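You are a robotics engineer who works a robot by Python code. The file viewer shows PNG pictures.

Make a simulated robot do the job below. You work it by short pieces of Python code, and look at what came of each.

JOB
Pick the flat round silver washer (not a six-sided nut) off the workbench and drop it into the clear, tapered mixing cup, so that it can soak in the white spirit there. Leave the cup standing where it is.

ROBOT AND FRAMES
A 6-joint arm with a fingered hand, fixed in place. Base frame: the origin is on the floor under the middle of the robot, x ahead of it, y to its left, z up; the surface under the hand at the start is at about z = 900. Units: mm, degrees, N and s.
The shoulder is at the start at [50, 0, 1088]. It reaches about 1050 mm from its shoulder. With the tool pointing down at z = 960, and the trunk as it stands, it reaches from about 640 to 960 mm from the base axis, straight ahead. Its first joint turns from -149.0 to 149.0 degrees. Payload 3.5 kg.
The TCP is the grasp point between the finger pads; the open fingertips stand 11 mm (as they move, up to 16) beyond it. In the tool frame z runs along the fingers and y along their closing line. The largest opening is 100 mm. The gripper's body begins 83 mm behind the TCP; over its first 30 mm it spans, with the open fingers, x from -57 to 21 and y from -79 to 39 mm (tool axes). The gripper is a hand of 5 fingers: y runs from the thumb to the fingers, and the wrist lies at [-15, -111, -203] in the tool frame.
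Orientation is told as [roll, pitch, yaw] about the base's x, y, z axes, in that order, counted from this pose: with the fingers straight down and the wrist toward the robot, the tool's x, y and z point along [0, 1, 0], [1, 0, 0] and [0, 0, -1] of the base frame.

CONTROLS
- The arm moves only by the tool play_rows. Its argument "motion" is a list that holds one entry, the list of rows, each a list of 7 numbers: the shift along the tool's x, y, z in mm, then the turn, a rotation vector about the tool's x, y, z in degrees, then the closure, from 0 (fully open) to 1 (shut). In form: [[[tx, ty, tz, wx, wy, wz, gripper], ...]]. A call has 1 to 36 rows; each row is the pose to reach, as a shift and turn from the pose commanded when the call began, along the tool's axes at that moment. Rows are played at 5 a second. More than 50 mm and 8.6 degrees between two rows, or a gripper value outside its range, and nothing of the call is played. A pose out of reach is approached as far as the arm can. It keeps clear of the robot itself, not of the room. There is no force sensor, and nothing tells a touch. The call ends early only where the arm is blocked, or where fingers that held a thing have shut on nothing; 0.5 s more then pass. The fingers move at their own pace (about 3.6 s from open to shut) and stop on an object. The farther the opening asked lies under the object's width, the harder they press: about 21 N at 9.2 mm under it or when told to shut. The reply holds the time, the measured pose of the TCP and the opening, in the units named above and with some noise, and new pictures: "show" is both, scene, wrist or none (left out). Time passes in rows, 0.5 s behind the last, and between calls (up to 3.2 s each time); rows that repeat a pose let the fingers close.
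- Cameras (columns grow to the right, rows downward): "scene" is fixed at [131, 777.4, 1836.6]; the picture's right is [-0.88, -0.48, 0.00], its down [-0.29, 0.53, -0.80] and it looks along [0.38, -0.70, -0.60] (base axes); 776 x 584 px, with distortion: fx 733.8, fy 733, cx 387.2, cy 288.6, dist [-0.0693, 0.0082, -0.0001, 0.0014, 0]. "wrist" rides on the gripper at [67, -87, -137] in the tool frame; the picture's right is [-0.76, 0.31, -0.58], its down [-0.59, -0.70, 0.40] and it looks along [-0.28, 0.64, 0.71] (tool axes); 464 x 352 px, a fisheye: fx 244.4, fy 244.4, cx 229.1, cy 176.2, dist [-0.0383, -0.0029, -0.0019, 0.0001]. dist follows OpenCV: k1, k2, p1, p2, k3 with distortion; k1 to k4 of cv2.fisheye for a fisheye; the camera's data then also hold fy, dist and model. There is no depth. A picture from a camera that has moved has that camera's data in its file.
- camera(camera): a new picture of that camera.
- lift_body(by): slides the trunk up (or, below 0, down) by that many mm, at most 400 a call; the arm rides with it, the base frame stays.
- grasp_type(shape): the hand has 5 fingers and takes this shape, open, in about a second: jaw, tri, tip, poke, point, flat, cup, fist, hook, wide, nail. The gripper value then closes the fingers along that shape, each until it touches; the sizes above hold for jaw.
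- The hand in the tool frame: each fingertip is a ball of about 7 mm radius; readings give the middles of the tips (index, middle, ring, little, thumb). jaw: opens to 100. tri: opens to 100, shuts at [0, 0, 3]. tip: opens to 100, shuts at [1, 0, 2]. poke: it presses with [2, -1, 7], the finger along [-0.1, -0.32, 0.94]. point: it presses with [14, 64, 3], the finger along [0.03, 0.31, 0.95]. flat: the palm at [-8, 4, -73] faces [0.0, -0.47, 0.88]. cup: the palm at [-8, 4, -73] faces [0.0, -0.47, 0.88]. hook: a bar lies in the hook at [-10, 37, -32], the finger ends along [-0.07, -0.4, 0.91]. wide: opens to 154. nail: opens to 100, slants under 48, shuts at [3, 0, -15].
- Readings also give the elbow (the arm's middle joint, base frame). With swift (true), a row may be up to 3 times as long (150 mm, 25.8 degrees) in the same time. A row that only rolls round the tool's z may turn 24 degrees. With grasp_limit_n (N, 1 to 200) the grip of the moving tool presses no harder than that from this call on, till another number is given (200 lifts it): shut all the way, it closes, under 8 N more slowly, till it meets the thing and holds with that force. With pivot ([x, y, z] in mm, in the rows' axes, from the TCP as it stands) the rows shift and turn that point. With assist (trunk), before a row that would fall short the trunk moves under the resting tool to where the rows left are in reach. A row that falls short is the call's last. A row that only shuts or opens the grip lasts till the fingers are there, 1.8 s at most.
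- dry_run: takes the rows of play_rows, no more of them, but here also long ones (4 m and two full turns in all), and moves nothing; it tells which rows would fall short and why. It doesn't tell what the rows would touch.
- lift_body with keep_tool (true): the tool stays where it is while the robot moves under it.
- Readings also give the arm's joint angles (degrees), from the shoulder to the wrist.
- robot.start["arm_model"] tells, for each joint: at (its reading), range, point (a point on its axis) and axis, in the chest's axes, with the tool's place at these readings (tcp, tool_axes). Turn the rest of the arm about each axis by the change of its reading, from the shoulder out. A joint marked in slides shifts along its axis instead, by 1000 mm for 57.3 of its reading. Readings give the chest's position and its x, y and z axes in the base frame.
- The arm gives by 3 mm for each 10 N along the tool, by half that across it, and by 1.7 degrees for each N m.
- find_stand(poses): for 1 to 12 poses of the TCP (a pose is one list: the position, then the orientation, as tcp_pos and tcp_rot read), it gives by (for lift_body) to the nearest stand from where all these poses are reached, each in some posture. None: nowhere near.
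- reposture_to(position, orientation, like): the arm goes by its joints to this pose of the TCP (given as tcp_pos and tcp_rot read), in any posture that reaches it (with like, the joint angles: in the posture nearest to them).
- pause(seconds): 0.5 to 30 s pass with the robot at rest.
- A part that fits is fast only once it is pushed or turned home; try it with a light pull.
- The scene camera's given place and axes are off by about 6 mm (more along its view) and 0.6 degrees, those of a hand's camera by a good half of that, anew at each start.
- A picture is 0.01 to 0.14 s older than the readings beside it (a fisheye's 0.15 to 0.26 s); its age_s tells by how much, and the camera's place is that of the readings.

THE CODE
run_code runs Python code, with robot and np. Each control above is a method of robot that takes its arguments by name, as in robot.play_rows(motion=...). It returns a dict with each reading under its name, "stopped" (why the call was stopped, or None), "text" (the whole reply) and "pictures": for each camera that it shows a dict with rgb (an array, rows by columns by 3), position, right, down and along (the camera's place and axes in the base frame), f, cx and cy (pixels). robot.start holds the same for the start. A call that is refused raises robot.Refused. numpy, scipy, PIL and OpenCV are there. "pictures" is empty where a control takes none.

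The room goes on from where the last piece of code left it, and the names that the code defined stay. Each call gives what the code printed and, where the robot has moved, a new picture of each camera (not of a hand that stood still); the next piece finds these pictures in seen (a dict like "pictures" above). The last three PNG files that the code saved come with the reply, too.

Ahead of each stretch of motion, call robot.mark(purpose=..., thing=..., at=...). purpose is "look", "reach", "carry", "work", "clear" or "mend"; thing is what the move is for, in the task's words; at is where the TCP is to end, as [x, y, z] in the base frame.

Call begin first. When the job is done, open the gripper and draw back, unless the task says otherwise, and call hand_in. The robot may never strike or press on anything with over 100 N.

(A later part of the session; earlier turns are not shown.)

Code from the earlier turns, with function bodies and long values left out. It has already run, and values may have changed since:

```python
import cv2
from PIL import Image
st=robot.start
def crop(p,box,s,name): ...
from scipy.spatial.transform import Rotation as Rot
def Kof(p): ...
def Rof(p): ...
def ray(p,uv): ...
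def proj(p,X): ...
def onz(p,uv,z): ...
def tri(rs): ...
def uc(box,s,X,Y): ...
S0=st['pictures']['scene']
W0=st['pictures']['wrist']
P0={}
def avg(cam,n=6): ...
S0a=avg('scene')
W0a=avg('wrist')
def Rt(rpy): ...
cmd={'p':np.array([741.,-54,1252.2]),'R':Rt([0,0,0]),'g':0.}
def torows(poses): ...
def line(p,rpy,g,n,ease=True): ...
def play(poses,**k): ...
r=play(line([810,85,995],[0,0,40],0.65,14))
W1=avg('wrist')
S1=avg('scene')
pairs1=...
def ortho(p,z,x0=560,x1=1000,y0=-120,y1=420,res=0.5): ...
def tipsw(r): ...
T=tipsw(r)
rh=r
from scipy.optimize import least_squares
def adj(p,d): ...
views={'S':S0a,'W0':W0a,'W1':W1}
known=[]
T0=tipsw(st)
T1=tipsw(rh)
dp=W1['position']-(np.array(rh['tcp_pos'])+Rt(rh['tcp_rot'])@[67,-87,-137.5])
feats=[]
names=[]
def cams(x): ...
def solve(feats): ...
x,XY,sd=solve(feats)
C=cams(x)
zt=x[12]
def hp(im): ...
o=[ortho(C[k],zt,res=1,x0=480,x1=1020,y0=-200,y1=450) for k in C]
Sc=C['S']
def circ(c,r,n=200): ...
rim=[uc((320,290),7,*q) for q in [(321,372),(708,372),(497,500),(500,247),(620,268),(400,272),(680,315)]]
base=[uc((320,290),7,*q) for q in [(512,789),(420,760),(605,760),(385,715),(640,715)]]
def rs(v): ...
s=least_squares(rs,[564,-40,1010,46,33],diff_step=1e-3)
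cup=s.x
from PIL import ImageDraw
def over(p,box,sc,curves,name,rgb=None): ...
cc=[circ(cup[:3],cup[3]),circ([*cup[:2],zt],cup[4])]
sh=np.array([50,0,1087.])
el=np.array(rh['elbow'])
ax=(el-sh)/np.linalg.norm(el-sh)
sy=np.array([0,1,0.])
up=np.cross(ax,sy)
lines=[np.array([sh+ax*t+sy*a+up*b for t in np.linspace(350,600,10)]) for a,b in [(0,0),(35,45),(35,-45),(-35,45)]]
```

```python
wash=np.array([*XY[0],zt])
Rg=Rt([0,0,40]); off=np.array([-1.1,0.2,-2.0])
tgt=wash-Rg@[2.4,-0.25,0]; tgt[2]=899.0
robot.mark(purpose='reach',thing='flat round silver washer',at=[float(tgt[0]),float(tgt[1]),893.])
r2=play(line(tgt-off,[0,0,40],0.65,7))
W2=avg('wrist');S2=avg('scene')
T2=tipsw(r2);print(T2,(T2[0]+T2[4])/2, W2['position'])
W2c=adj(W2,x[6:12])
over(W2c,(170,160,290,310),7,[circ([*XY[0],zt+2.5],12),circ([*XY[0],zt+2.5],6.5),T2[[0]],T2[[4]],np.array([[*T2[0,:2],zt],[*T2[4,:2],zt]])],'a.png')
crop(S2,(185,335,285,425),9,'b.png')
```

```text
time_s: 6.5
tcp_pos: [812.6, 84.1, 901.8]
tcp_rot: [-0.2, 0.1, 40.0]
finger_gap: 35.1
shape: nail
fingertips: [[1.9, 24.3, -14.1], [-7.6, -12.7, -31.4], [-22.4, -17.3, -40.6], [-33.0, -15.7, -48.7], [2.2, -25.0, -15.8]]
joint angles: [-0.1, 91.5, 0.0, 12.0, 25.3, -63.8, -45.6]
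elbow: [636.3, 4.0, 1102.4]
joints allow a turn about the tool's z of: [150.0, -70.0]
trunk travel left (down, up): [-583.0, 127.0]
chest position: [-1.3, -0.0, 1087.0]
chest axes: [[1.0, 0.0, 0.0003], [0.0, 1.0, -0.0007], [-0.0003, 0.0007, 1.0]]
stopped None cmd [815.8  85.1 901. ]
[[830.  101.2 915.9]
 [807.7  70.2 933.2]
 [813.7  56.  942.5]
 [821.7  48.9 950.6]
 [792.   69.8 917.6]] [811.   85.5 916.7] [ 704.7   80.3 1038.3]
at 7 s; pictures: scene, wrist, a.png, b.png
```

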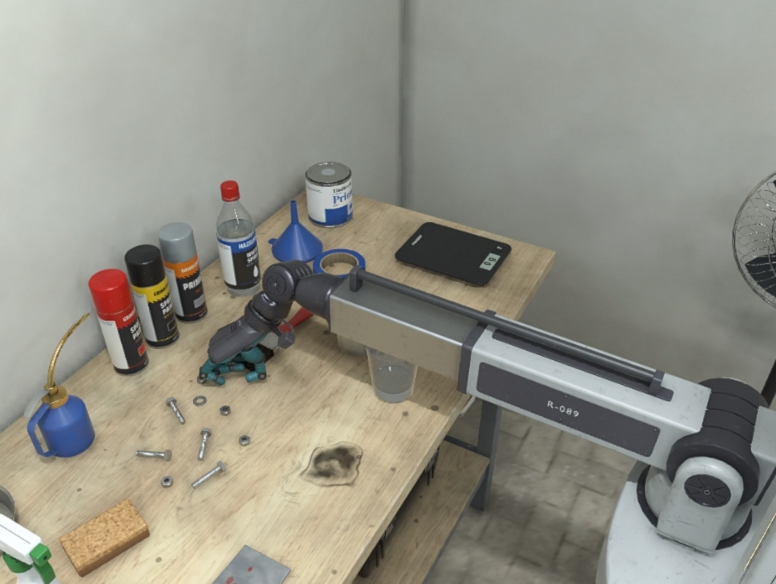

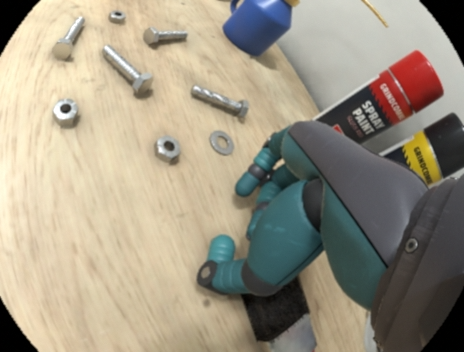

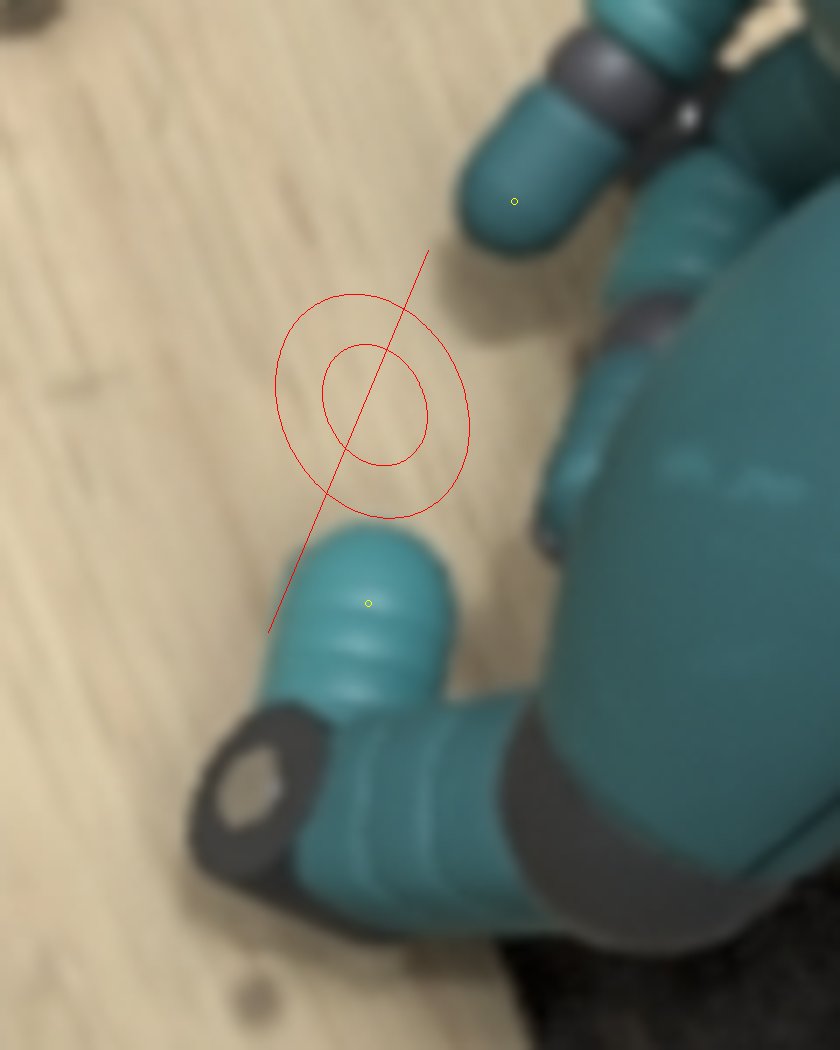

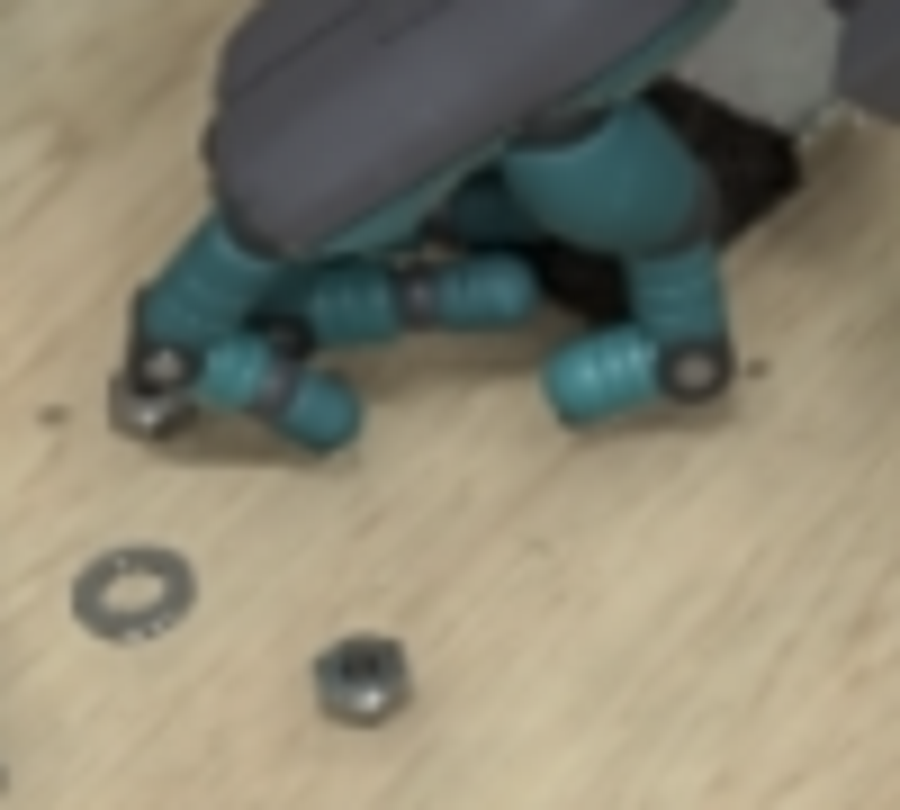

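```python
crop(W2,(40,0,280,200),5,'a.png')
for z in [zt]:
    o=[ortho(p,z,res=.4,x0=740,x1=940,y0=10,y1=250)[::-1] for p in (C['W1'],W2c,adj(S2,x[:6]))]
    Image.fromarray(np.hstack(o)).save('b.png')
d=np.abs(S2['rgb'].astype(int)-S0a['rgb'].astype(int)).max(2)
Image.fromarray(np.clip(d*4,0,255).astype(np.uint8)).resize((1164,876)).save('c.png')
print(onz(Sc,uc((185,335),9,134,594),zt+1.3),onz(W2c,(221.5,142.5),zt+1.3))
```

```text
[845.1 149.3 901.7] [842.  146.4 901.7]
at 7 s; pictures: a.png, b.png, c.png
```

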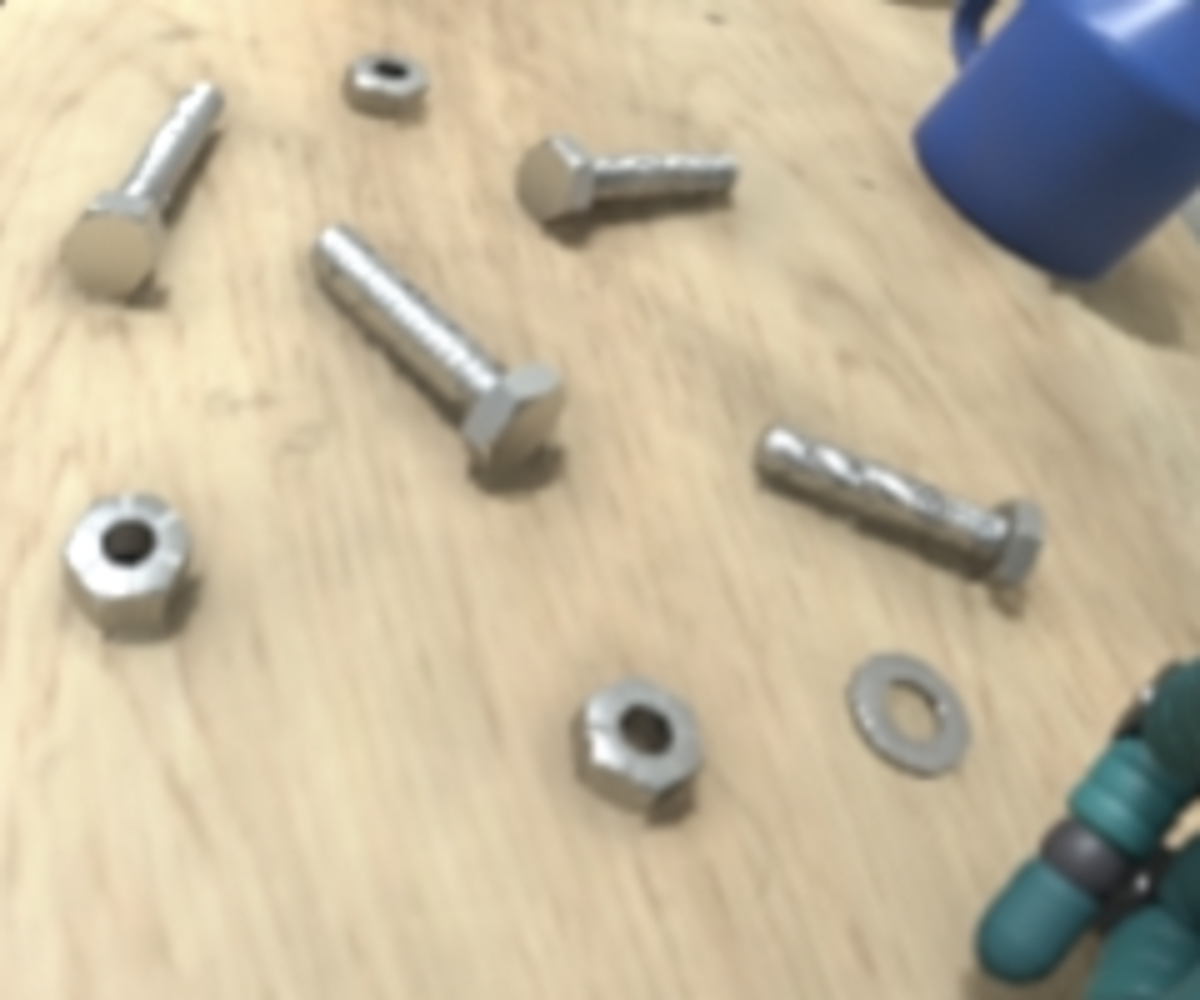

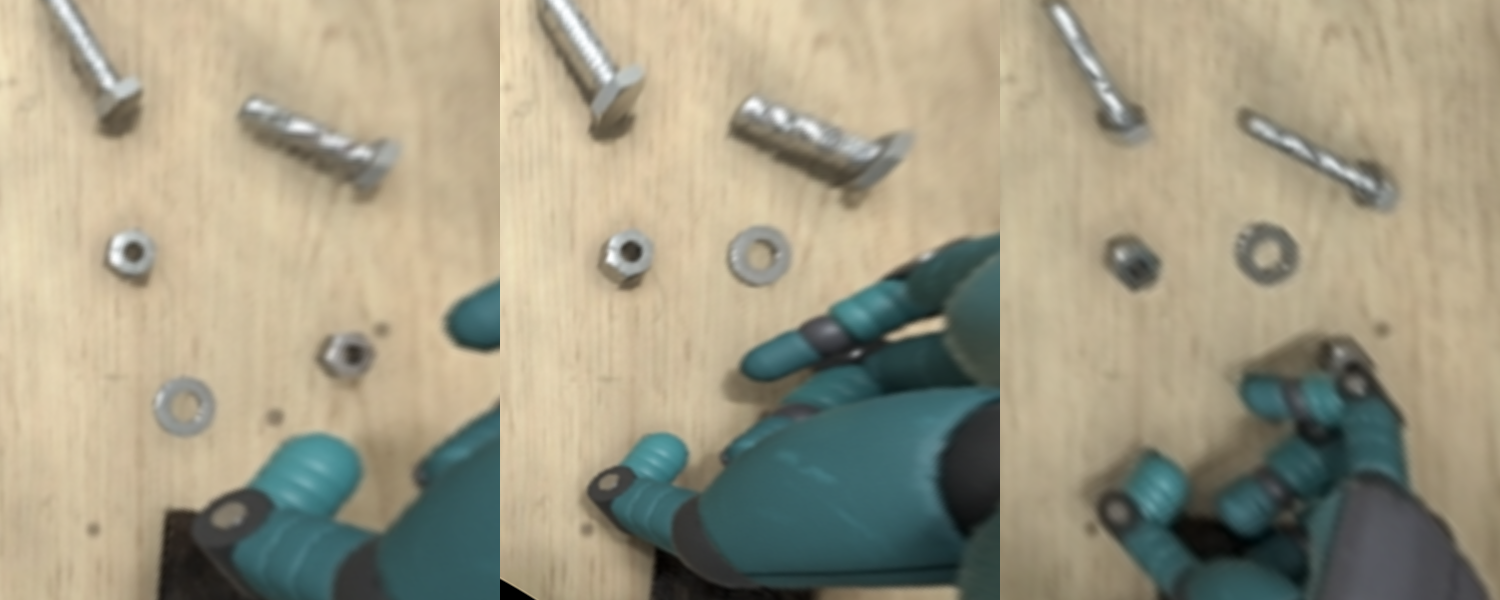

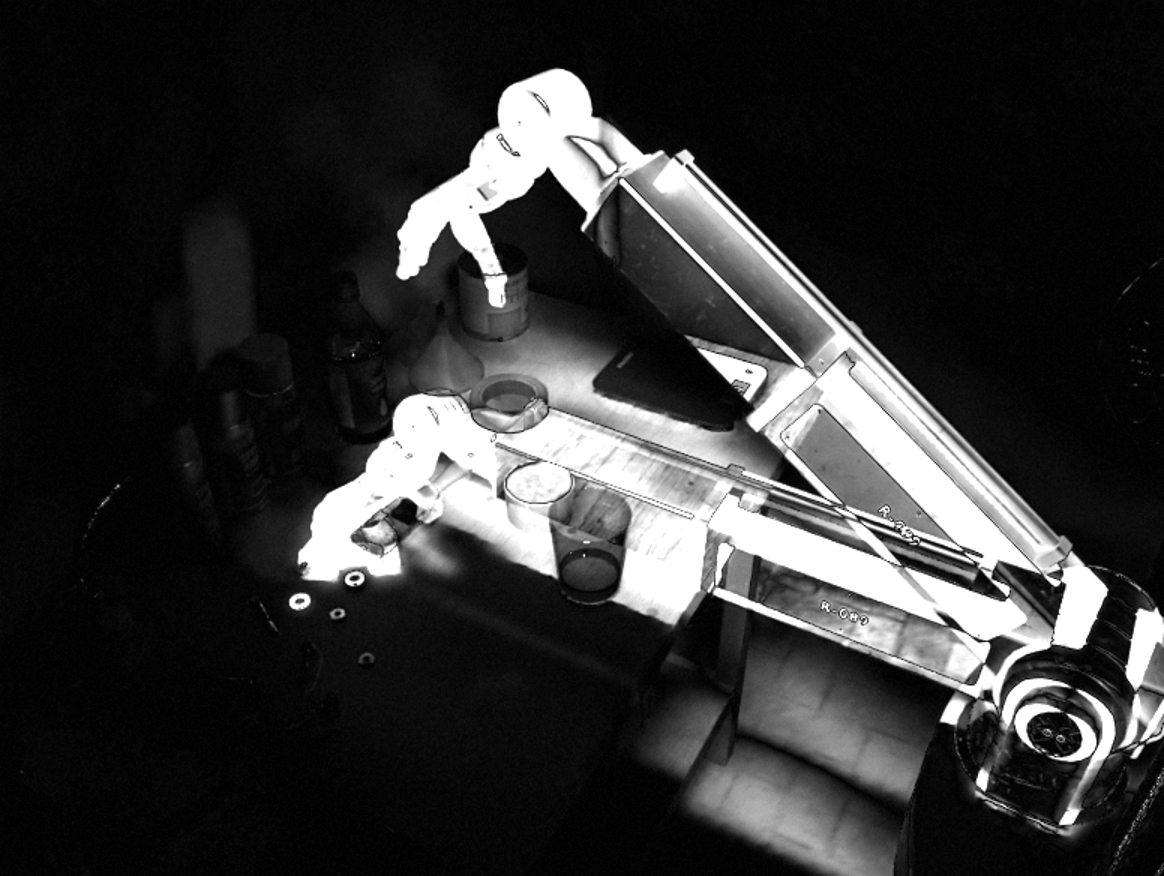

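```python
views['W2']=W2
Cc={'S':Sc,'W0':C['W0'],'W1':C['W1'],'W2':W2c}
gx0,gx1,gy0,gy1,rs_=620,960,0,340,.5
O={k:ortho(Cc[k],zt,gx0,gx1,gy0,gy1,rs_) for k in Cc}
def woodmask(im):
    f=cv2.GaussianBlur(im,(0,0),2).astype(float); m=((f[...,0]-f[...,2])>22)&(f[...,0]>135)
    return cv2.erode(m.astype(np.uint8),np.ones((17,17)))
def hp(im,a=1.6,b=7):
    g=cv2.cvtColor(im,cv2.COLOR_RGB2GRAY).astype(np.float32)
    return cv2.GaussianBlur(g,(0,0),a)-cv2.GaussianBlur(g,(0,0),b)
H={k:hp(O[k]) for k in O};M={k:woodmask(O[k]) for k in O}
h=26;sr=10;f2=[]
cs=cv2.goodFeaturesToTrack(H['W1'],80,0.002,36,mask=cv2.erode(M['W1'],np.ones((2*h,2*h))),blockSize=21).reshape(-1,2).astype(int)
for cx,cy in cs:
    if min(cx,cy)<h+sr or cx>=H['W1'].shape[1]-h-sr or cy>=H['W1'].shape[0]-h-sr: continue
    t=H['W1'][cy-h:cy+h+1,cx-h:cx+h+1]; ob={}; info=[]
    for k in ['S','W0','W2']:
        if M[k][cy-h:cy+h+1,cx-h:cx+h+1].mean()<.97: continue
        c=cv2.matchTemplate(H[k][cy-h-sr:cy+h+sr+1,cx-h-sr:cx+h+sr+1],t,cv2.TM_CCOEFF_NORMED)
        j,i=np.unravel_index(c.argmax(),c.shape)
        if c.max()<.75 or not(0<i<2*sr and 0<j<2*sr): continue
        di=.5*(c[j,i-1]-c[j,i+1])/(c[j,i-1]-2*c[j,i]+c[j,i+1]);dj=.5*(c[j-1,i]-c[j+1,i])/(c[j-1,i]-2*c[j,i]+c[j+1,i])
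        ob[k]=proj(Cc[k],[gx0+(cx+i-sr+di)*rs_,gy0+(cy+j-sr+dj)*rs_,zt])[0]; info.append((k,round(float(c.max()),2),round(float(i-sr+di)*rs_,1),round(float(j-sr+dj)*rs_,1)))
    if ob:
        ob['W1']=proj(Cc['W1'],[gx0+cx*rs_,gy0+cy*rs_,zt])[0]; f2.append((ob,0)); print(gx0+cx*rs_,gy0+cy*rs_,info)
fw=({'S':uc((185,335),9,134,594),'W2':uc((40,0),5,909,714)},1.3)
fs=feats[:4]; fs[2][0]['W2']=uc((170,160),7,256,1000)
x2,XY2,sd2=solve([fw]+fs+f2)
print(XY2[:5],sd2[:2],x2[13:31].round(2).tolist())
```

```text
776.0 38.0 [('S', 0.98, -0.7, 0.4), ('W0', 0.94, -0.2, 0.3)]
742.5 218.0 [('S', 0.97, -0.6, 1.3), ('W0', 0.92, -0.2, 0.5), ('W2', 0.98, -1.9, -2.2)]
784.0 102.0 [('S', 0.94, -0.6, 0.6), ('W0', 0.85, -0.5, 0.1), ('W2', 0.97, -2.6, -0.9)]
647.5 54.5 [('S', 0.98, -1.5, 1.0), ('W0', 0.93, -0.7, 0.4)]
663.5 108.0 [('S', 0.96, -1.2, 1.2), ('W0', 0.92, -0.8, 0.4)]
711.0 96.5 [('S', 0.98, -1.0, 1.2), ('W0', 0.93, -0.5, 0.2), ('W2', 0.98, -1.7, -0.7)]
871.5 236.5 [('S', 0.94, 0.2, 0.7), ('W0', 0.97, 0.3, 0.3), ('W2', 0.99, -3.8, -3.1)]
669.5 168.0 [('S', 0.95, -1.0, 1.3), ('W0', 0.91, -0.6, 0.5)]
911.0 311.5 [('S', 0.88, 0.6, 0.8), ('W0', 0.84, 0.0, 0.9), ('W2', 0.97, -4.3, -4.2)]
677.0 137.5 [('S', 0.95, -1.2, 1.3), ('W0', 0.92, -0.4, 0.4)]
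680.0 71.0 [('S', 0.94, -1.3, 0.9), ('W0', 0.89, -0.8, 0.3), ('W2', 0.98, -1.4, -0.4)]
878.0 261.0 [('S', 0.93, 0.4, 0.5), ('W0', 0.98, 0.5, 0.2), ('W2', 0.99, -3.8, -3.3)]
692.5 264.0 [('S', 0.96, -0.7, 2.0), ('W2', 0.97, -1.3, -2.8)]
703.0 309.0 [('S', 0.97, -0.5, 1.4), ('W2', 0.98, -1.4, -3.3)]
683.0 105.5 [('S', 0.97, -1.0, 1.1), ('W0', 0.92, -0.4, 0.4), ('W2', 0.91, -1.2, -0.7)]
694.5 234.5 [('S', 0.98, -0.6, 1.8), ('W2', 0.99, -1.4, -2.5)]
665.0 187.5 [('S', 0.91, -0.9, 1.5), ('W0', 0.78, -0.7, 0.3)]
696.0 44.0 [('S', 0.96, -1.3, 0.7), ('W0', 0.93, -0.6, 0.4)]
702.0 118.0 [('S', 0.96, -1.0, 1.1), ('W0', 0.88, -0.4, 0.7), ('W2', 0.99, -1.5, -0.9)]
655.5 125.5 [('S', 0.93, -1.2, 1.3), ('W0', 0.89, -0.6, 0.4)]
717.0 79.0 [('S', 0.98, -1.0, 0.9), ('W0', 0.93, -0.4, 0.2), ('W2', 0.99, -1.8, -0.6)]
728.0 103.5 [('S', 0.97, -0.9, 1.1), ('W0', 0.9, -0.5, 0.3), ('W2', 0.99, -1.9, -0.7)]
759.0 47.0 [('S', 0.94, -1.0, 0.7), ('W0', 0.86, -0.5, 0.0)]
706.0 157.0 [('S', 0.95, -0.9, 0.9), ('W0', 0.85, -0.4, 0.2), ('W2', 0.98, -1.5, -1.4)]
699.5 213.5 [('S', 0.96, -0.7, 1.5), ('W0', 0.86, -0.3, 0.4), ('W2', 0.98, -1.4, -2.1)]
736.0 23.5 [('S', 0.95, -1.0, 0.6), ('W0', 0.89, -0.5, 0.3)]
649.0 78.0 [('S', 0.98, -1.5, 1.4), ('W0', 0.89, -0.7, 0.6)]
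720.0 130.5 [('S', 0.97, -0.9, 1.1), ('W0', 0.89, -0.3, 0.3), ('W2', 0.98, -1.8, -1.1)]
805.0 176.5 [('S', 0.9, -0.3, 0.7), ('W0', 0.89, -0.2, 0.4), ('W2', 0.97, -2.8, -1.9)]
736.0 72.0 [('S', 0.94, -0.9, 0.8), ('W0', 0.89, -0.4, 0.5), ('W2', 0.99, -2.0, -0.5)]
699.0 68.5 [('S', 0.95, -1.1, 1.0), ('W0', 0.9, -0.6, 0.5), ('W2', 0.99, -1.6, -0.3)]
710.5 29.0 [('S', 0.97, -1.2, 0.5), ('W0', 0.94, -0.8, 0.1)]
887.5 309.5 [('S', 0.9, 0.5, 0.6), ('W0', 0.96, 0.5, 0.3), ('W2', 0.97, -4.1, -4.3)]
901.0 240.0 [('S', 0.92, 0.3, 0.3), ('W0', 0.97, 0.4, 0.1), ('W2', 0.99, -4.3, -3.0)]
726.0 155.5 [('S', 0.96, -0.7, 0.3), ('W0', 0.88, -0.3, 0.6), ('W2', 0.98, -1.9, -1.2)]
831.0 233.5 [('S', 0.93, -0.1, 0.9), ('W0', 0.84, 0.3, 0.4), ('W2', 0.96, -3.1, -2.8)]
663.5 40.0 [('S', 0.96, -1.5, 0.9), ('W0', 0.89, -1.0, 0.1)]
764.0 20.5 [('S', 0.94, -0.9, 0.3), ('W0', 0.85, -0.4, -0.0)]
806.0 119.0 [('S', 0.95, -0.4, 0.0), ('W0', 0.9, -0.2, -0.3), ('W2', 0.98, -2.9, -1.3)]
703.5 138.0 [('S', 0.97, -1.0, 1.2), ('W0', 0.87, -0.5, 0.2), ('W2', 0.99, -1.5, -1.1)]
694.0 88.0 [('S', 0.96, -1.1, 1.3), ('W0', 0.9, -0.4, 0.4), ('W2', 0.99, -1.5, -0.5)]
741.5 91.5 [('S', 0.97, -0.8, 1.1), ('W0', 0.91, -0.3, 0.5), ('W2', 0.99, -2.1, -0.8)]
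661.0 264.0 [('S', 0.97, -0.9, 1.7)]
725.0 51.5 [('S', 0.96, -1.0, 0.6), ('W0', 0.88, -0.5, 0.5), ('W2', 0.97, -2.0, 0.2)]
768.0 93.0 [('S', 0.93, -0.8, 0.8), ('W0', 0.82, -0.1, 0.2), ('W2', 0.98, -2.5, -0.8)]
653.0 304.0 [('S', 0.94, -0.8, 1.3)]
765.0 165.5 [('S', 0.95, -0.5, 1.0), ('W0', 0.87, -0.1, 0.1), ('W2', 0.97, -2.3, -1.7)]
739.5 126.0 [('S', 0.95, -0.7, 1.1), ('W0', 0.83, -0.3, 0.5), ('W2', 0.99, -2.0, -1.1)]
678.5 219.0 [('S', 0.95, -0.8, 1.5)]
663.0 149.5 [('S', 0.96, -1.1, 1.6), ('W0', 0.92, -0.4, 0.8)]
875.5 138.0 [('S', 0.97, 0.1, 0.5), ('W0', 0.92, 0.1, -0.0)]
907.0 150.0 [('S', 0.93, 0.2, 0.0), ('W0', 0.96, 0.4, 0.2)]
668.0 286.0 [('S', 0.93, -0.9, 1.7)]
923.5 158.5 [('S', 0.92, 0.3, -0.1), ('W0', 0.95, 0.4, 0.1)]
835.5 148.5 [('S', 0.96, -0.1, 0.5), ('W0', 0.9, 0.2, 0.4)]
759.5 279.5 [('S', 0.94, -0.3, 1.0), ('W0', 0.94, 0.0, 0.6), ('W2', 0.94, -2.0, -3.0)]
850.0 245.5 [('S', 0.96, 0.0, 0.7), ('W0', 0.94, 0.3, 0.6), ('W2', 0.95, -3.4, -3.1)]
829.0 173.5 [('S', 0.95, -0.1, 0.6), ('W0', 0.84, 0.1, 0.7)]
676.5 321.5 [('S', 0.91, -0.6, 1.8)]
756.5 183.5 [('S', 0.93, -0.6, 1.1), ('W0', 0.8, -0.2, 0.4), ('W2', 0.97, -2.1, -1.9)]
772.5 71.0 [('S', 0.94, -0.7, 0.6), ('W0', 0.86, -0.0, 0.1)]
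670.5 236.5 [('S', 0.97, -0.9, 1.4)]
688.5 192.0 [('S', 0.97, -0.9, 1.3), ('W0', 0.92, -0.2, 0.7), ('W2', 0.97, -1.3, -1.9)]
767.5 124.5 [('S', 0.93, -0.6, 0.8), ('W0', 0.78, 0.0, 0.1), ('W2', 0.96, -2.4, -1.2)]
888.5 226.5 [('S', 0.93, 0.4, 0.4), ('W0', 0.96, 0.4, 0.1), ('W2', 0.98, -4.2, -3.1)]
857.5 142.0 [('S', 0.96, 0.1, 0.4), ('W0', 0.86, 0.1, 0.2)]
695.0 285.5 [('S', 0.95, -0.6, 1.7), ('W2', 0.96, -1.1, -2.4)]
S [-0.34, -0.46, 0.75, -0.86, 0.05, -0.17] W [1.78, -0.96, -2.84, -0.4, 0.07, -0.1] z 898.7905841459345 1.18167421420856 rms 0.2737902145341411
[[846.  148.1]
 [813.3  86.4]
 [850.4  82.2]
 [777.3  37.3]
 [893.5 117.1]] [[1.  0.7]
 [0.9 0.7]] [0.02, 0.04, -0.04, -0.0, -0.03, -0.03, -0.61, 0.21, -0.1, -0.1, -0.02, 0.03, 0.79, -0.33, 0.08, 0.06, 0.06, -0.01]
at 7 s; pictures: none, as the robot has not moved
```

```python
C=cams(x2);zt=x2[12];Sc=C['S'];wash=np.array([*XY2[0],zt])
R2=Rt(r2['tcp_rot']); tcp2=np.array([814.3,83.8,900.9])
pts={'idx tip':((325,415),uc((0,0),3,732,566)),'idx dip':((273,392),uc((0,0),3,768,513)),'thumb tip':((580,385),uc((0,0),3,668,740)),'thumb pin':((694,372),uc((170,160),7,247,788)),'idx pip pin':((165,367),uc((40,0),5,1135,713))}
for k,(a,b) in pts.items():
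    X,e=tri([ray(Sc,uc((185,335),9,*a)),ray(C['W2'],b)]); print(k,X,np.round(e,1),'tool',R2.T@(X-tcp2))
ob={'bolt tip':(uc((130,330),6,316,550),uc((0,0),3,486,419),uc((40,0),5,770,447)),'bolt head':(uc((130,330),6,247,428),uc((0,0),3,606,455),uc((40,0),5,1018,545)),'nutB hole':(uc((130,330),6,570,472),uc((0,0),3,423,571),uc((40,0),5,645,728))}
for k,(a,b,c) in ob.items():
    X,e=tri([ray(Sc,a),ray(C['W1'],b),ray(C['W2'],c)]);print(k,X,np.round(e,1))
print('nutA',tri([ray(Sc,uc((130,330),6,430,286)),ray(C['W1'],uc((0,0),3,654,623))]))
```

```text
idx tip [833.6 101.6 914.8] [0.4 0.4] tool [  1.2  26.2 -13.9]
idx dip [838.4 109.8 927.1] [1.4 1.4] tool [  4.3  35.1 -26.3]
thumb tip [795.9  69.2 913.5] [0.8 0.8] tool [  0.6 -23.5 -12.5]
thumb pin [773.8  59.9 919.2] [0.5 0.5] tool [  7.7 -46.4 -18.2]
idx pip pin [849.1 125.5 940.7] [0.1 0.1] tool [  9.5  53.4 -39.9]
bolt tip [836.6 203.3 904.1] [0.3 0.4 0.3]
bolt head [883.6 178.9 908.4] [0.6 0.3 0.6]
nutB hole [790.2 146.3 907.4] [0.2 0.4 0.4]
nutA (array([876.1, 105.8, 906.2]), [np.float64(0.05303998983759479), np.float64(0.05303998983769219)])
at 7 s; pictures: none, as the robot has not moved
```

```python
yawg=-35; Rg=Rt([0,0,yawg])
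tgt=wash-Rg@[2.4,-0.25,0]; tgt[2]=906
off=np.array([-1.2,-0.4,-1.0])
def sm(t): t=np.clip(t,0,1); return t*t*(3-2*t)
p0=cmd['p'].copy();p1=tgt-off;N=18;arc=[]
for i in range(1,N+1):
    t=i/N; s=sm((t-.08)/.82)
    p=p0+s*(p1-p0); p[2]+=24*min(sm(t/.25),sm((1-t)/.33))
    arc.append((p,Rt([0,0,40+s*(yawg-40)]),.65))
print(np.array(torows(arc)))
print(robot.dry_run(motion=[torows(arc+[([*p1[:2],889],Rg,.65)])])['text'])
for rpy in [[0,0,-35],[0,12,-35],[0,15,-20],[0,15,0],[0,10,20],[0,6,35]]:
    print(rpy,robot.dry_run(motion=[torows([arc[5],arc[-1],([840,140,1040],Rg,.65),([563,-41,1045],Rt(rpy),.65),([563,-41,1018],Rt(rpy),.65)])])['text'].split('\n')[0])
```

```text
[[  0.    0.   -3.    0.    0.    0.    0.7]
 [  0.1   0.3 -10.    0.    0.    0.3   0.7]
 [  0.9   1.9 -18.    0.    0.    2.3   0.7]
 [  2.2   5.  -23.7   0.    0.    6.    0.7]
 [  4.    9.2 -24.9   0.    0.   11.    0.7]
 [  6.2  14.2 -25.4   0.    0.   17.1   0.7]
 [  8.7  19.9 -25.9   0.    0.   23.9   0.7]
 [ 11.4  26.1 -26.5   0.    0.   31.3   0.7]
 [ 14.2  32.4 -27.1   0.    0.   38.9   0.7]
 [ 17.   38.7 -27.7   0.    0.   46.4   0.7]
 [ 19.6  44.7 -28.3   0.    0.   53.6   0.7]
 [ 22.   50.3 -28.8   0.    0.   60.2   0.7]
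 [ 24.1  55.  -27.7   0.    0.   66.    0.7]
 [ 25.8  58.8 -23.6   0.    0.   70.5   0.7]
 [ 26.9  61.4 -18.1   0.    0.   73.6   0.7]
 [ 27.4  62.5 -12.3   0.    0.   75.    0.7]
 [ 27.4  62.6  -7.8   0.    0.   75.    0.7]
 [ 27.4  62.6  -6.    0.    0.   75.    0.7]]
every row is in reach
fingertips at the last pose, as now bent (base frame): [[867.0, 133.0, 903.0], [831.0, 147.0, 921.0], [819.0, 137.0, 930.0], [814.0, 128.0, 938.0], [826.0, 162.0, 904.0]]
[0, 0, -35] would fall short: row 4, 5 (row 4: joint 3 at its end (1 is at the shoulder); short by 48.0 mm and 0.0 degrees; the last pose is in reach with the trunk moved by -150.0 mm; with assist the robot looks for a place from which the rows are in reach)
[0, 12, -35] would fall short: row 5 (row 5: joint 3 at its end (1 is at the shoulder); short by 20.0 mm and 0.0 degrees; the last pose is in reach with the trunk moved by -50.0 mm; with assist the robot looks for a place from which the rows are in reach)
[0, 15, -20] every row is in reach
[0, 15, 0] every row is in reach
[0, 10, 20] would fall short: row 5 (row 5: joint 3 at its end (1 is at the shoulder); short by 8.0 mm and 0.0 degrees; the last pose is in reach with the trunk moved by -50.0 mm; with assist the robot looks for a place from which the rows are in reach)
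[0, 6, 35] every row is in reach
at 7 s; pictures: scene, wrist
```

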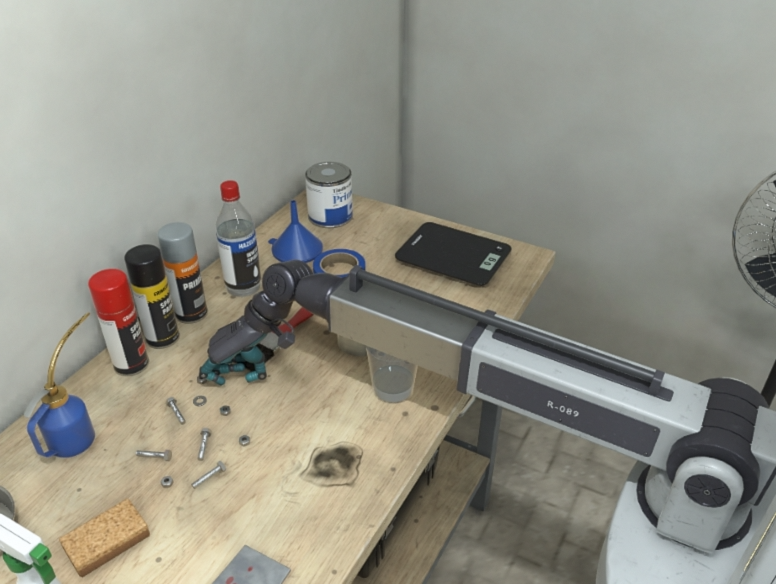

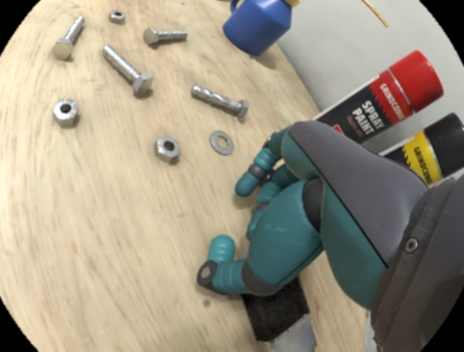

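```python
robot.mark(purpose='mend',thing='flat round silver washer',at=[float(a) for a in tgt])
r3=play(arc)
W3=avg('wrist',8);S3=avg('scene')
def tcpfrom(W,r): return W['position']-Rt(r['tcp_rot'])@camoff
camoff=np.mean([Rt(st['tcp_rot']).T@(W0['position']-st['tcp_pos'])],0);print(camoff)
t3=tcpfrom(W3,r3);T3=t3+np.array(r3['fingertips'])@Rt(r3['tcp_rot']).T
print(t3,T3,(T3[0]+T3[4])/2,wash)
W3c=adj(W3,x2[6:12])
over(W3c,(160,160,290,310),7,[circ(wash+[0,0,2.5],12),circ(wash+[0,0,2.5],6.5),T3[[0]],T3[[4]],np.array([[*T3[0,:2],zt],[*T3[4,:2],zt]])],'a.png')
crop(S3,(150,340,260,450),8,'b.png')
```

```text
time_s: 10.5
tcp_pos: [845.2, 147.9, 905.7]
tcp_rot: [0.0, -0.1, -35.2]
finger_gap: 35.1
shape: nail
fingertips: [[1.9, 24.3, -14.1], [-7.6, -12.7, -31.4], [-22.4, -17.3, -40.6], [-33.0, -15.7, -48.7], [2.2, -25.0, -15.8]]
joint angles: [-15.8, 91.7, 0.0, 14.0, -30.0, -69.1, 56.1]
elbow: [648.7, 171.7, 1106.2]
joints allow a turn about the tool's z of: [50.0, -120.0]
trunk travel left (down, up): [-583.0, 127.0]
chest position: [-0.5, 0.1, 1087.3]
chest axes: [[1.0, 0.0, 0.0003], [0.0, 1.0, -0.0011], [-0.0003, 0.0011, 1.0]]
stopped None cmd [846.1 146.3 907. ]
[  67.1  -87.  -137.6]
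[845.5 146.1 905.6] [[866.4 133.7 919.7]
 [830.7 147.3 936.9]
 [818.4 137.9 946.1]
 [813.6 128.3 954.2]
 [826.3 162.4 921.3]] [846.4 148.  920.5] [846.  148.1 898.8]
at 11 s; pictures: scene, wrist, a.png, b.png
```

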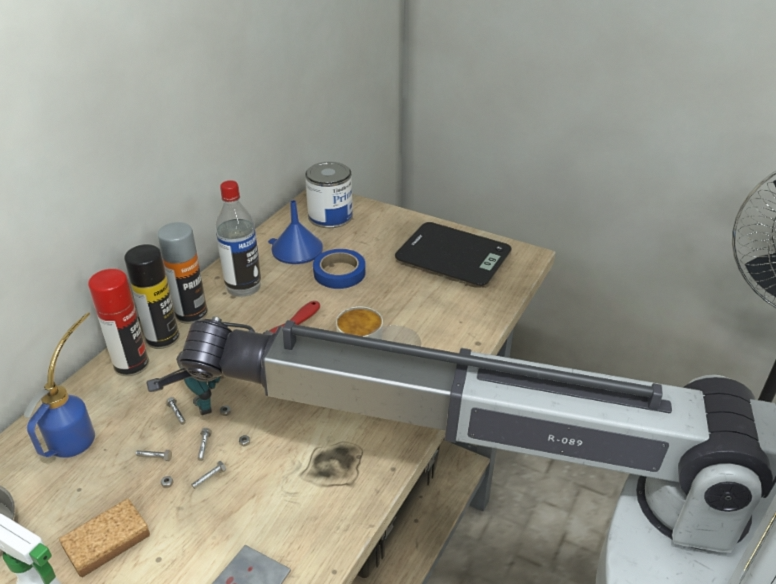

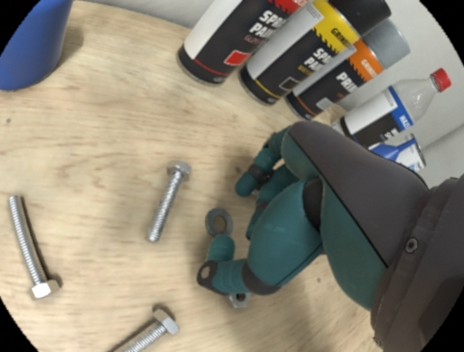

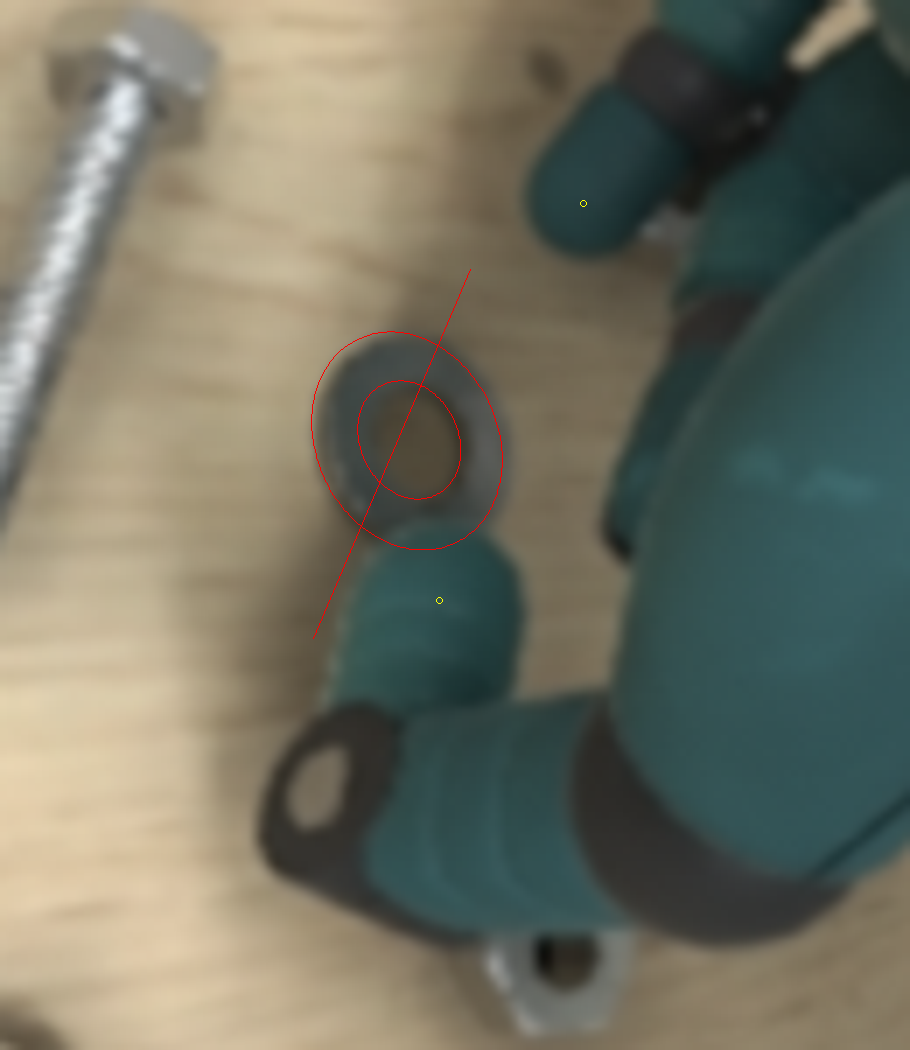

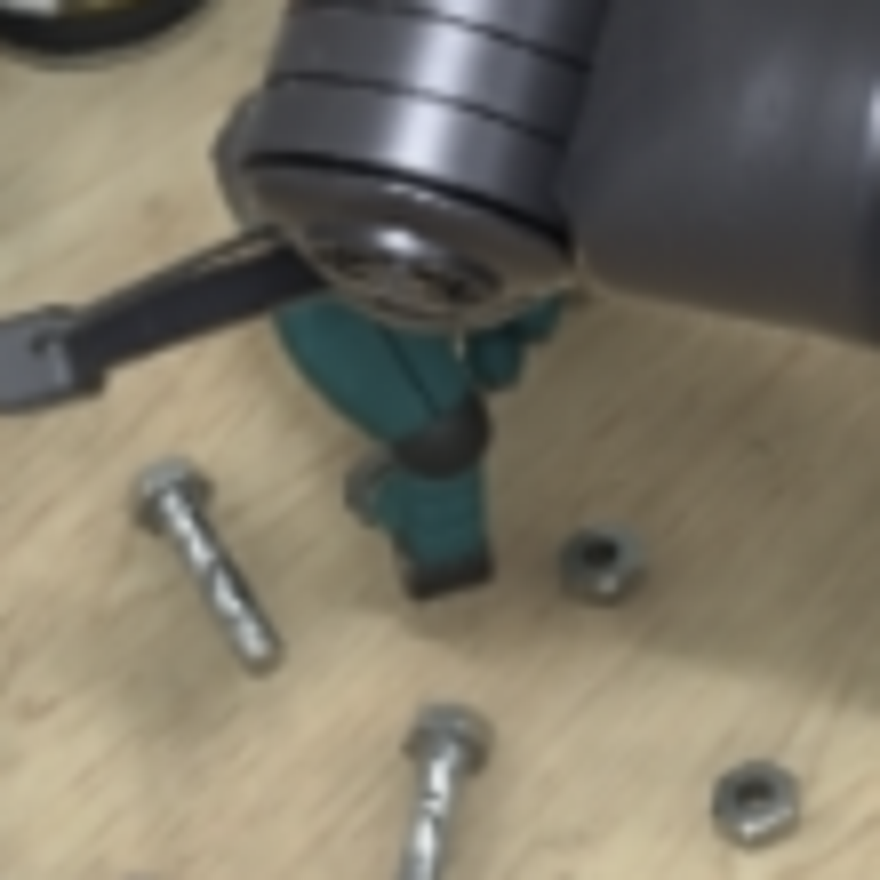

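```python
w3=onz(W3c,uc((160,160),7,415,448),zt+1.5);print(w3)
mid=t3+Rt(r3['tcp_rot'])@[2.3,-.3,-15]
d=(w3-mid);d[2]=0;print(d, Rg.T@d)
p=cmd['p']+d+[0,0,-15.8]
robot.mark(purpose='reach',thing='flat round silver washer',at=[float(a) for a in p+off])
r4=play(line(p,[0,0,yawg],.65,5))
W4=avg('wrist',8)
t4=tcpfrom(W4,r4);T4=t4+np.array(r4['fingertips'])@Rt(r4['tcp_rot']).T
print(t4,t4-cmd['p'],T4)
W4c=adj(W4,x2[6:12])
over(W4c,(160,160,290,310),7,[circ([*w3[:2],zt+2.5],12),T4[[0]],T4[[4]],np.array([[*T4[0,:2],zt+2],[*T4[4,:2],zt+2]])],'a.png')
```

```text
[845.3 146.9 900.3]
[-1.2 -1.3  0. ] [-1.8 -0.2  0. ]
time_s: 11.8
tcp_pos: [845.0, 144.9, 893.9]
tcp_rot: [0.1, -0.2, -35.1]
finger_gap: 36.0
shape: nail
fingertips: [[1.9, 25.2, -15.0], [-7.6, -12.7, -31.4], [-22.4, -17.3, -40.6], [-33.0, -15.7, -48.7], [2.2, -25.0, -15.8]]
joint angles: [-15.8, 90.6, 0.0, 13.9, -30.4, -68.0, 56.7]
elbow: [644.7, 169.4, 1093.7]
joints allow a turn about the tool's z of: [50.0, -120.0]
trunk travel left (down, up): [-583.0, 127.0]
chest position: [-0.4, 1.7, 1087.1]
chest axes: [[1.0, -0.0001, 0.0009], [0.0001, 1.0, -0.0009], [-0.0009, 0.0009, 1.0]]
stopped None cmd [844.9 145.  891.2]
[844.8 144.4 893.6] [-0.1 -0.7  2.4] [[866.5 131.4 908.7]
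 [829.9 145.5 924.9]
 [817.6 136.  934.1]
 [812.8 126.4 942.2]
 [825.6 160.5 909.3]]
at 12 s; pictures: scene, wrist, a.png
```

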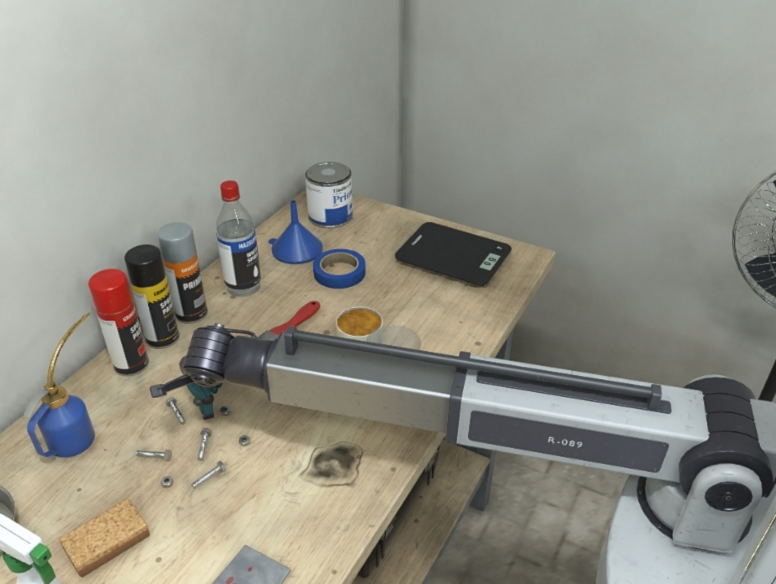

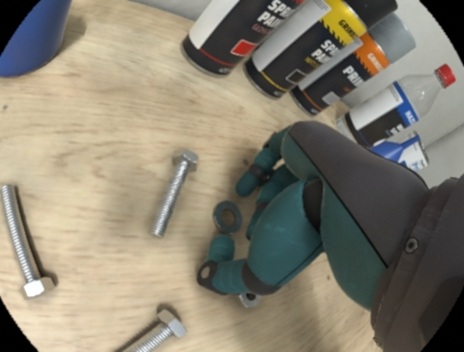

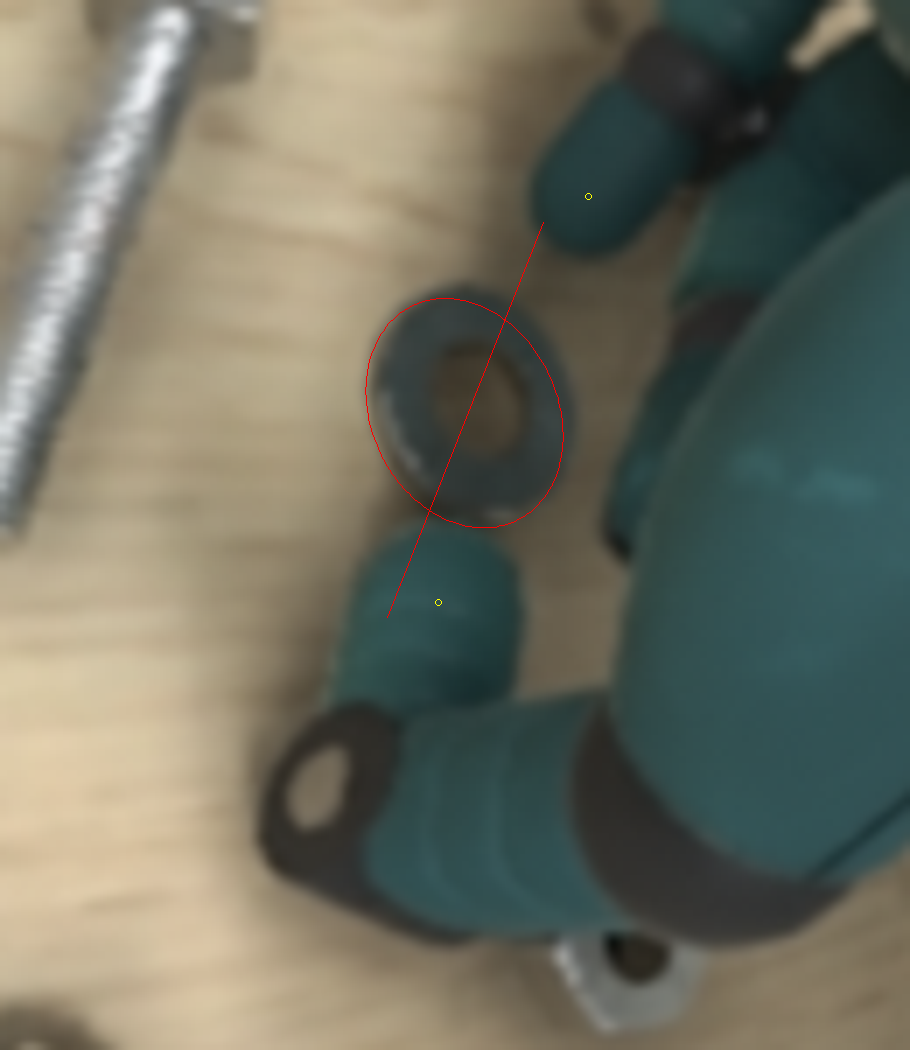

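```python
r5=play([(cmd['p'].copy(),Rg,1.0)],grasp_limit_n=5)
W5=avg('wrist',4)
crop(W5,(160,160,290,310),7,'a.png')
```

```text
time_s: 13.7
tcp_pos: [844.6, 146.0, 892.8]
tcp_rot: [0.1, -0.2, -35.1]
finger_gap: 17.4
shape: nail
fingertips: [[3.1, 14.4, -15.3], [-8.2, -14.1, -36.5], [-22.9, -18.2, -44.8], [-31.7, -17.0, -54.4], [1.3, -16.2, -15.5]]
joint angles: [-15.8, 90.6, 0.0, 13.9, -30.3, -68.0, 56.7]
elbow: [647.7, 167.8, 1093.8]
joints allow a turn about the tool's z of: [50.0, -120.0]
trunk travel left (down, up): [-583.0, 127.0]
chest position: [-0.3, 1.9, 1086.9]
chest axes: [[1.0, 0.0001, 0.0008], [-0.0001, 1.0, -0.001], [-0.0008, 0.001, 1.0]]
stopped None cmd [844.9 145.  891.2]
at 14 s; pictures: scene, wrist, a.png
```

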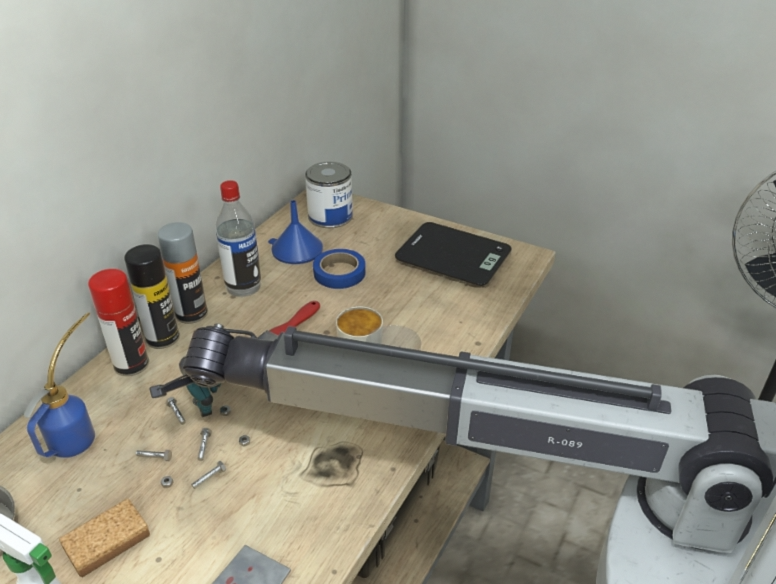

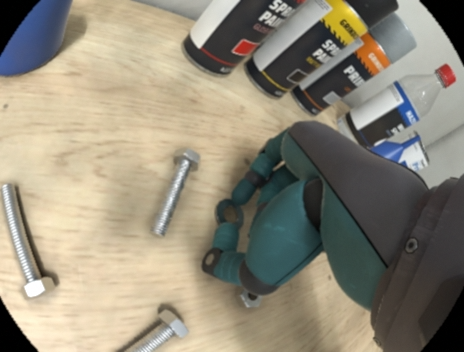

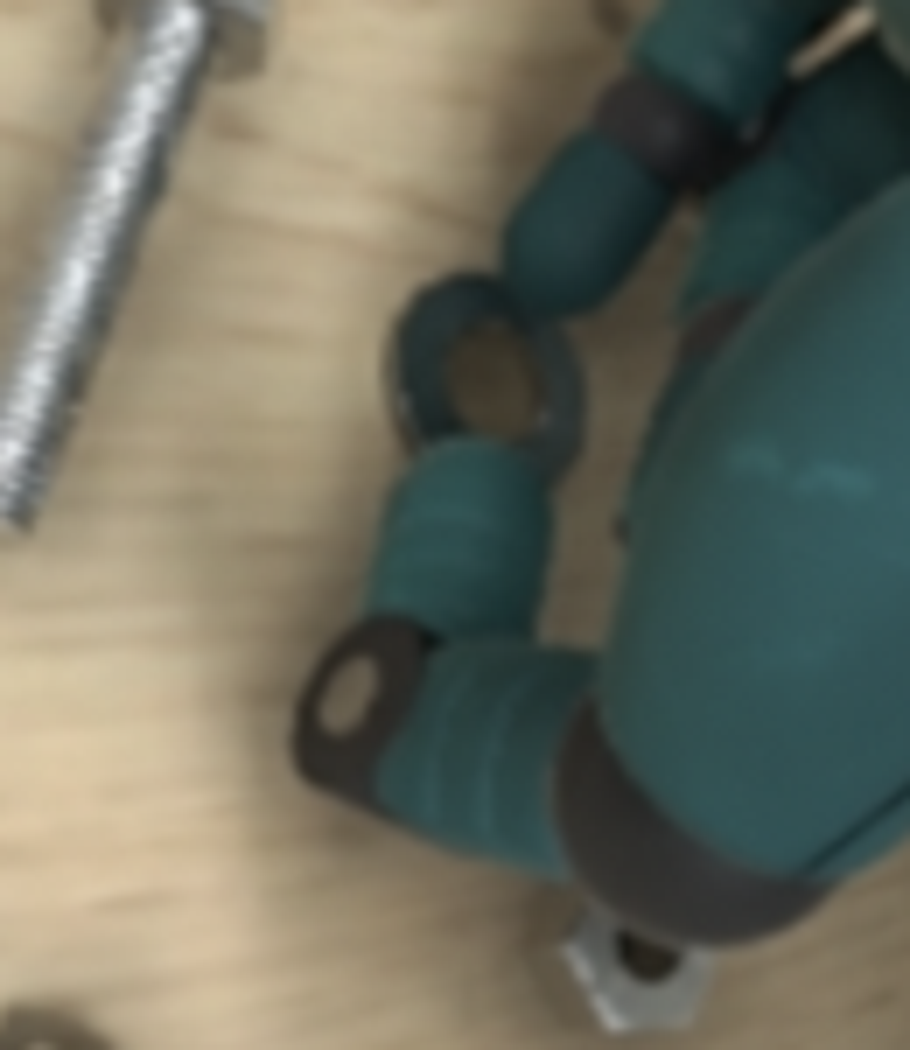

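```python
robot.mark(purpose='carry',thing='flat round silver washer',at=[845.,145.,939.])
p=cmd['p'].copy()
r6=play([(p+[0,0,h],Rg,1.0) for h in [4,12,20,28,36,44,48]])
W6=avg('wrist',4)
crop(W6,(160,160,290,310),7,'a.png')
```

```text
time_s: 15.5
tcp_pos: [844.2, 142.8, 939.5]
tcp_rot: [0.0, -0.1, -35.0]
finger_gap: 16.2
shape: nail
fingertips: [[4.0, 14.9, -15.3], [-7.6, -14.9, -45.9], [-22.8, -18.8, -53.3], [-32.1, -17.2, -61.1], [3.0, -16.0, -15.4]]
joint angles: [-15.6, 94.3, 0.0, 14.0, -29.4, -71.2, 54.5]
elbow: [651.2, 168.2, 1134.0]
joints allow a turn about the tool's z of: [50.0, -110.0]
trunk travel left (down, up): [-583.0, 127.0]
chest position: [-0.3, 0.5, 1087.7]
chest axes: [[1.0, 0.0, 0.0003], [0.0, 1.0, -0.001], [-0.0003, 0.001, 1.0]]
stopped None cmd [844.9 145.  939.2]
at 16 s; pictures: scene, wrist, a.png
```

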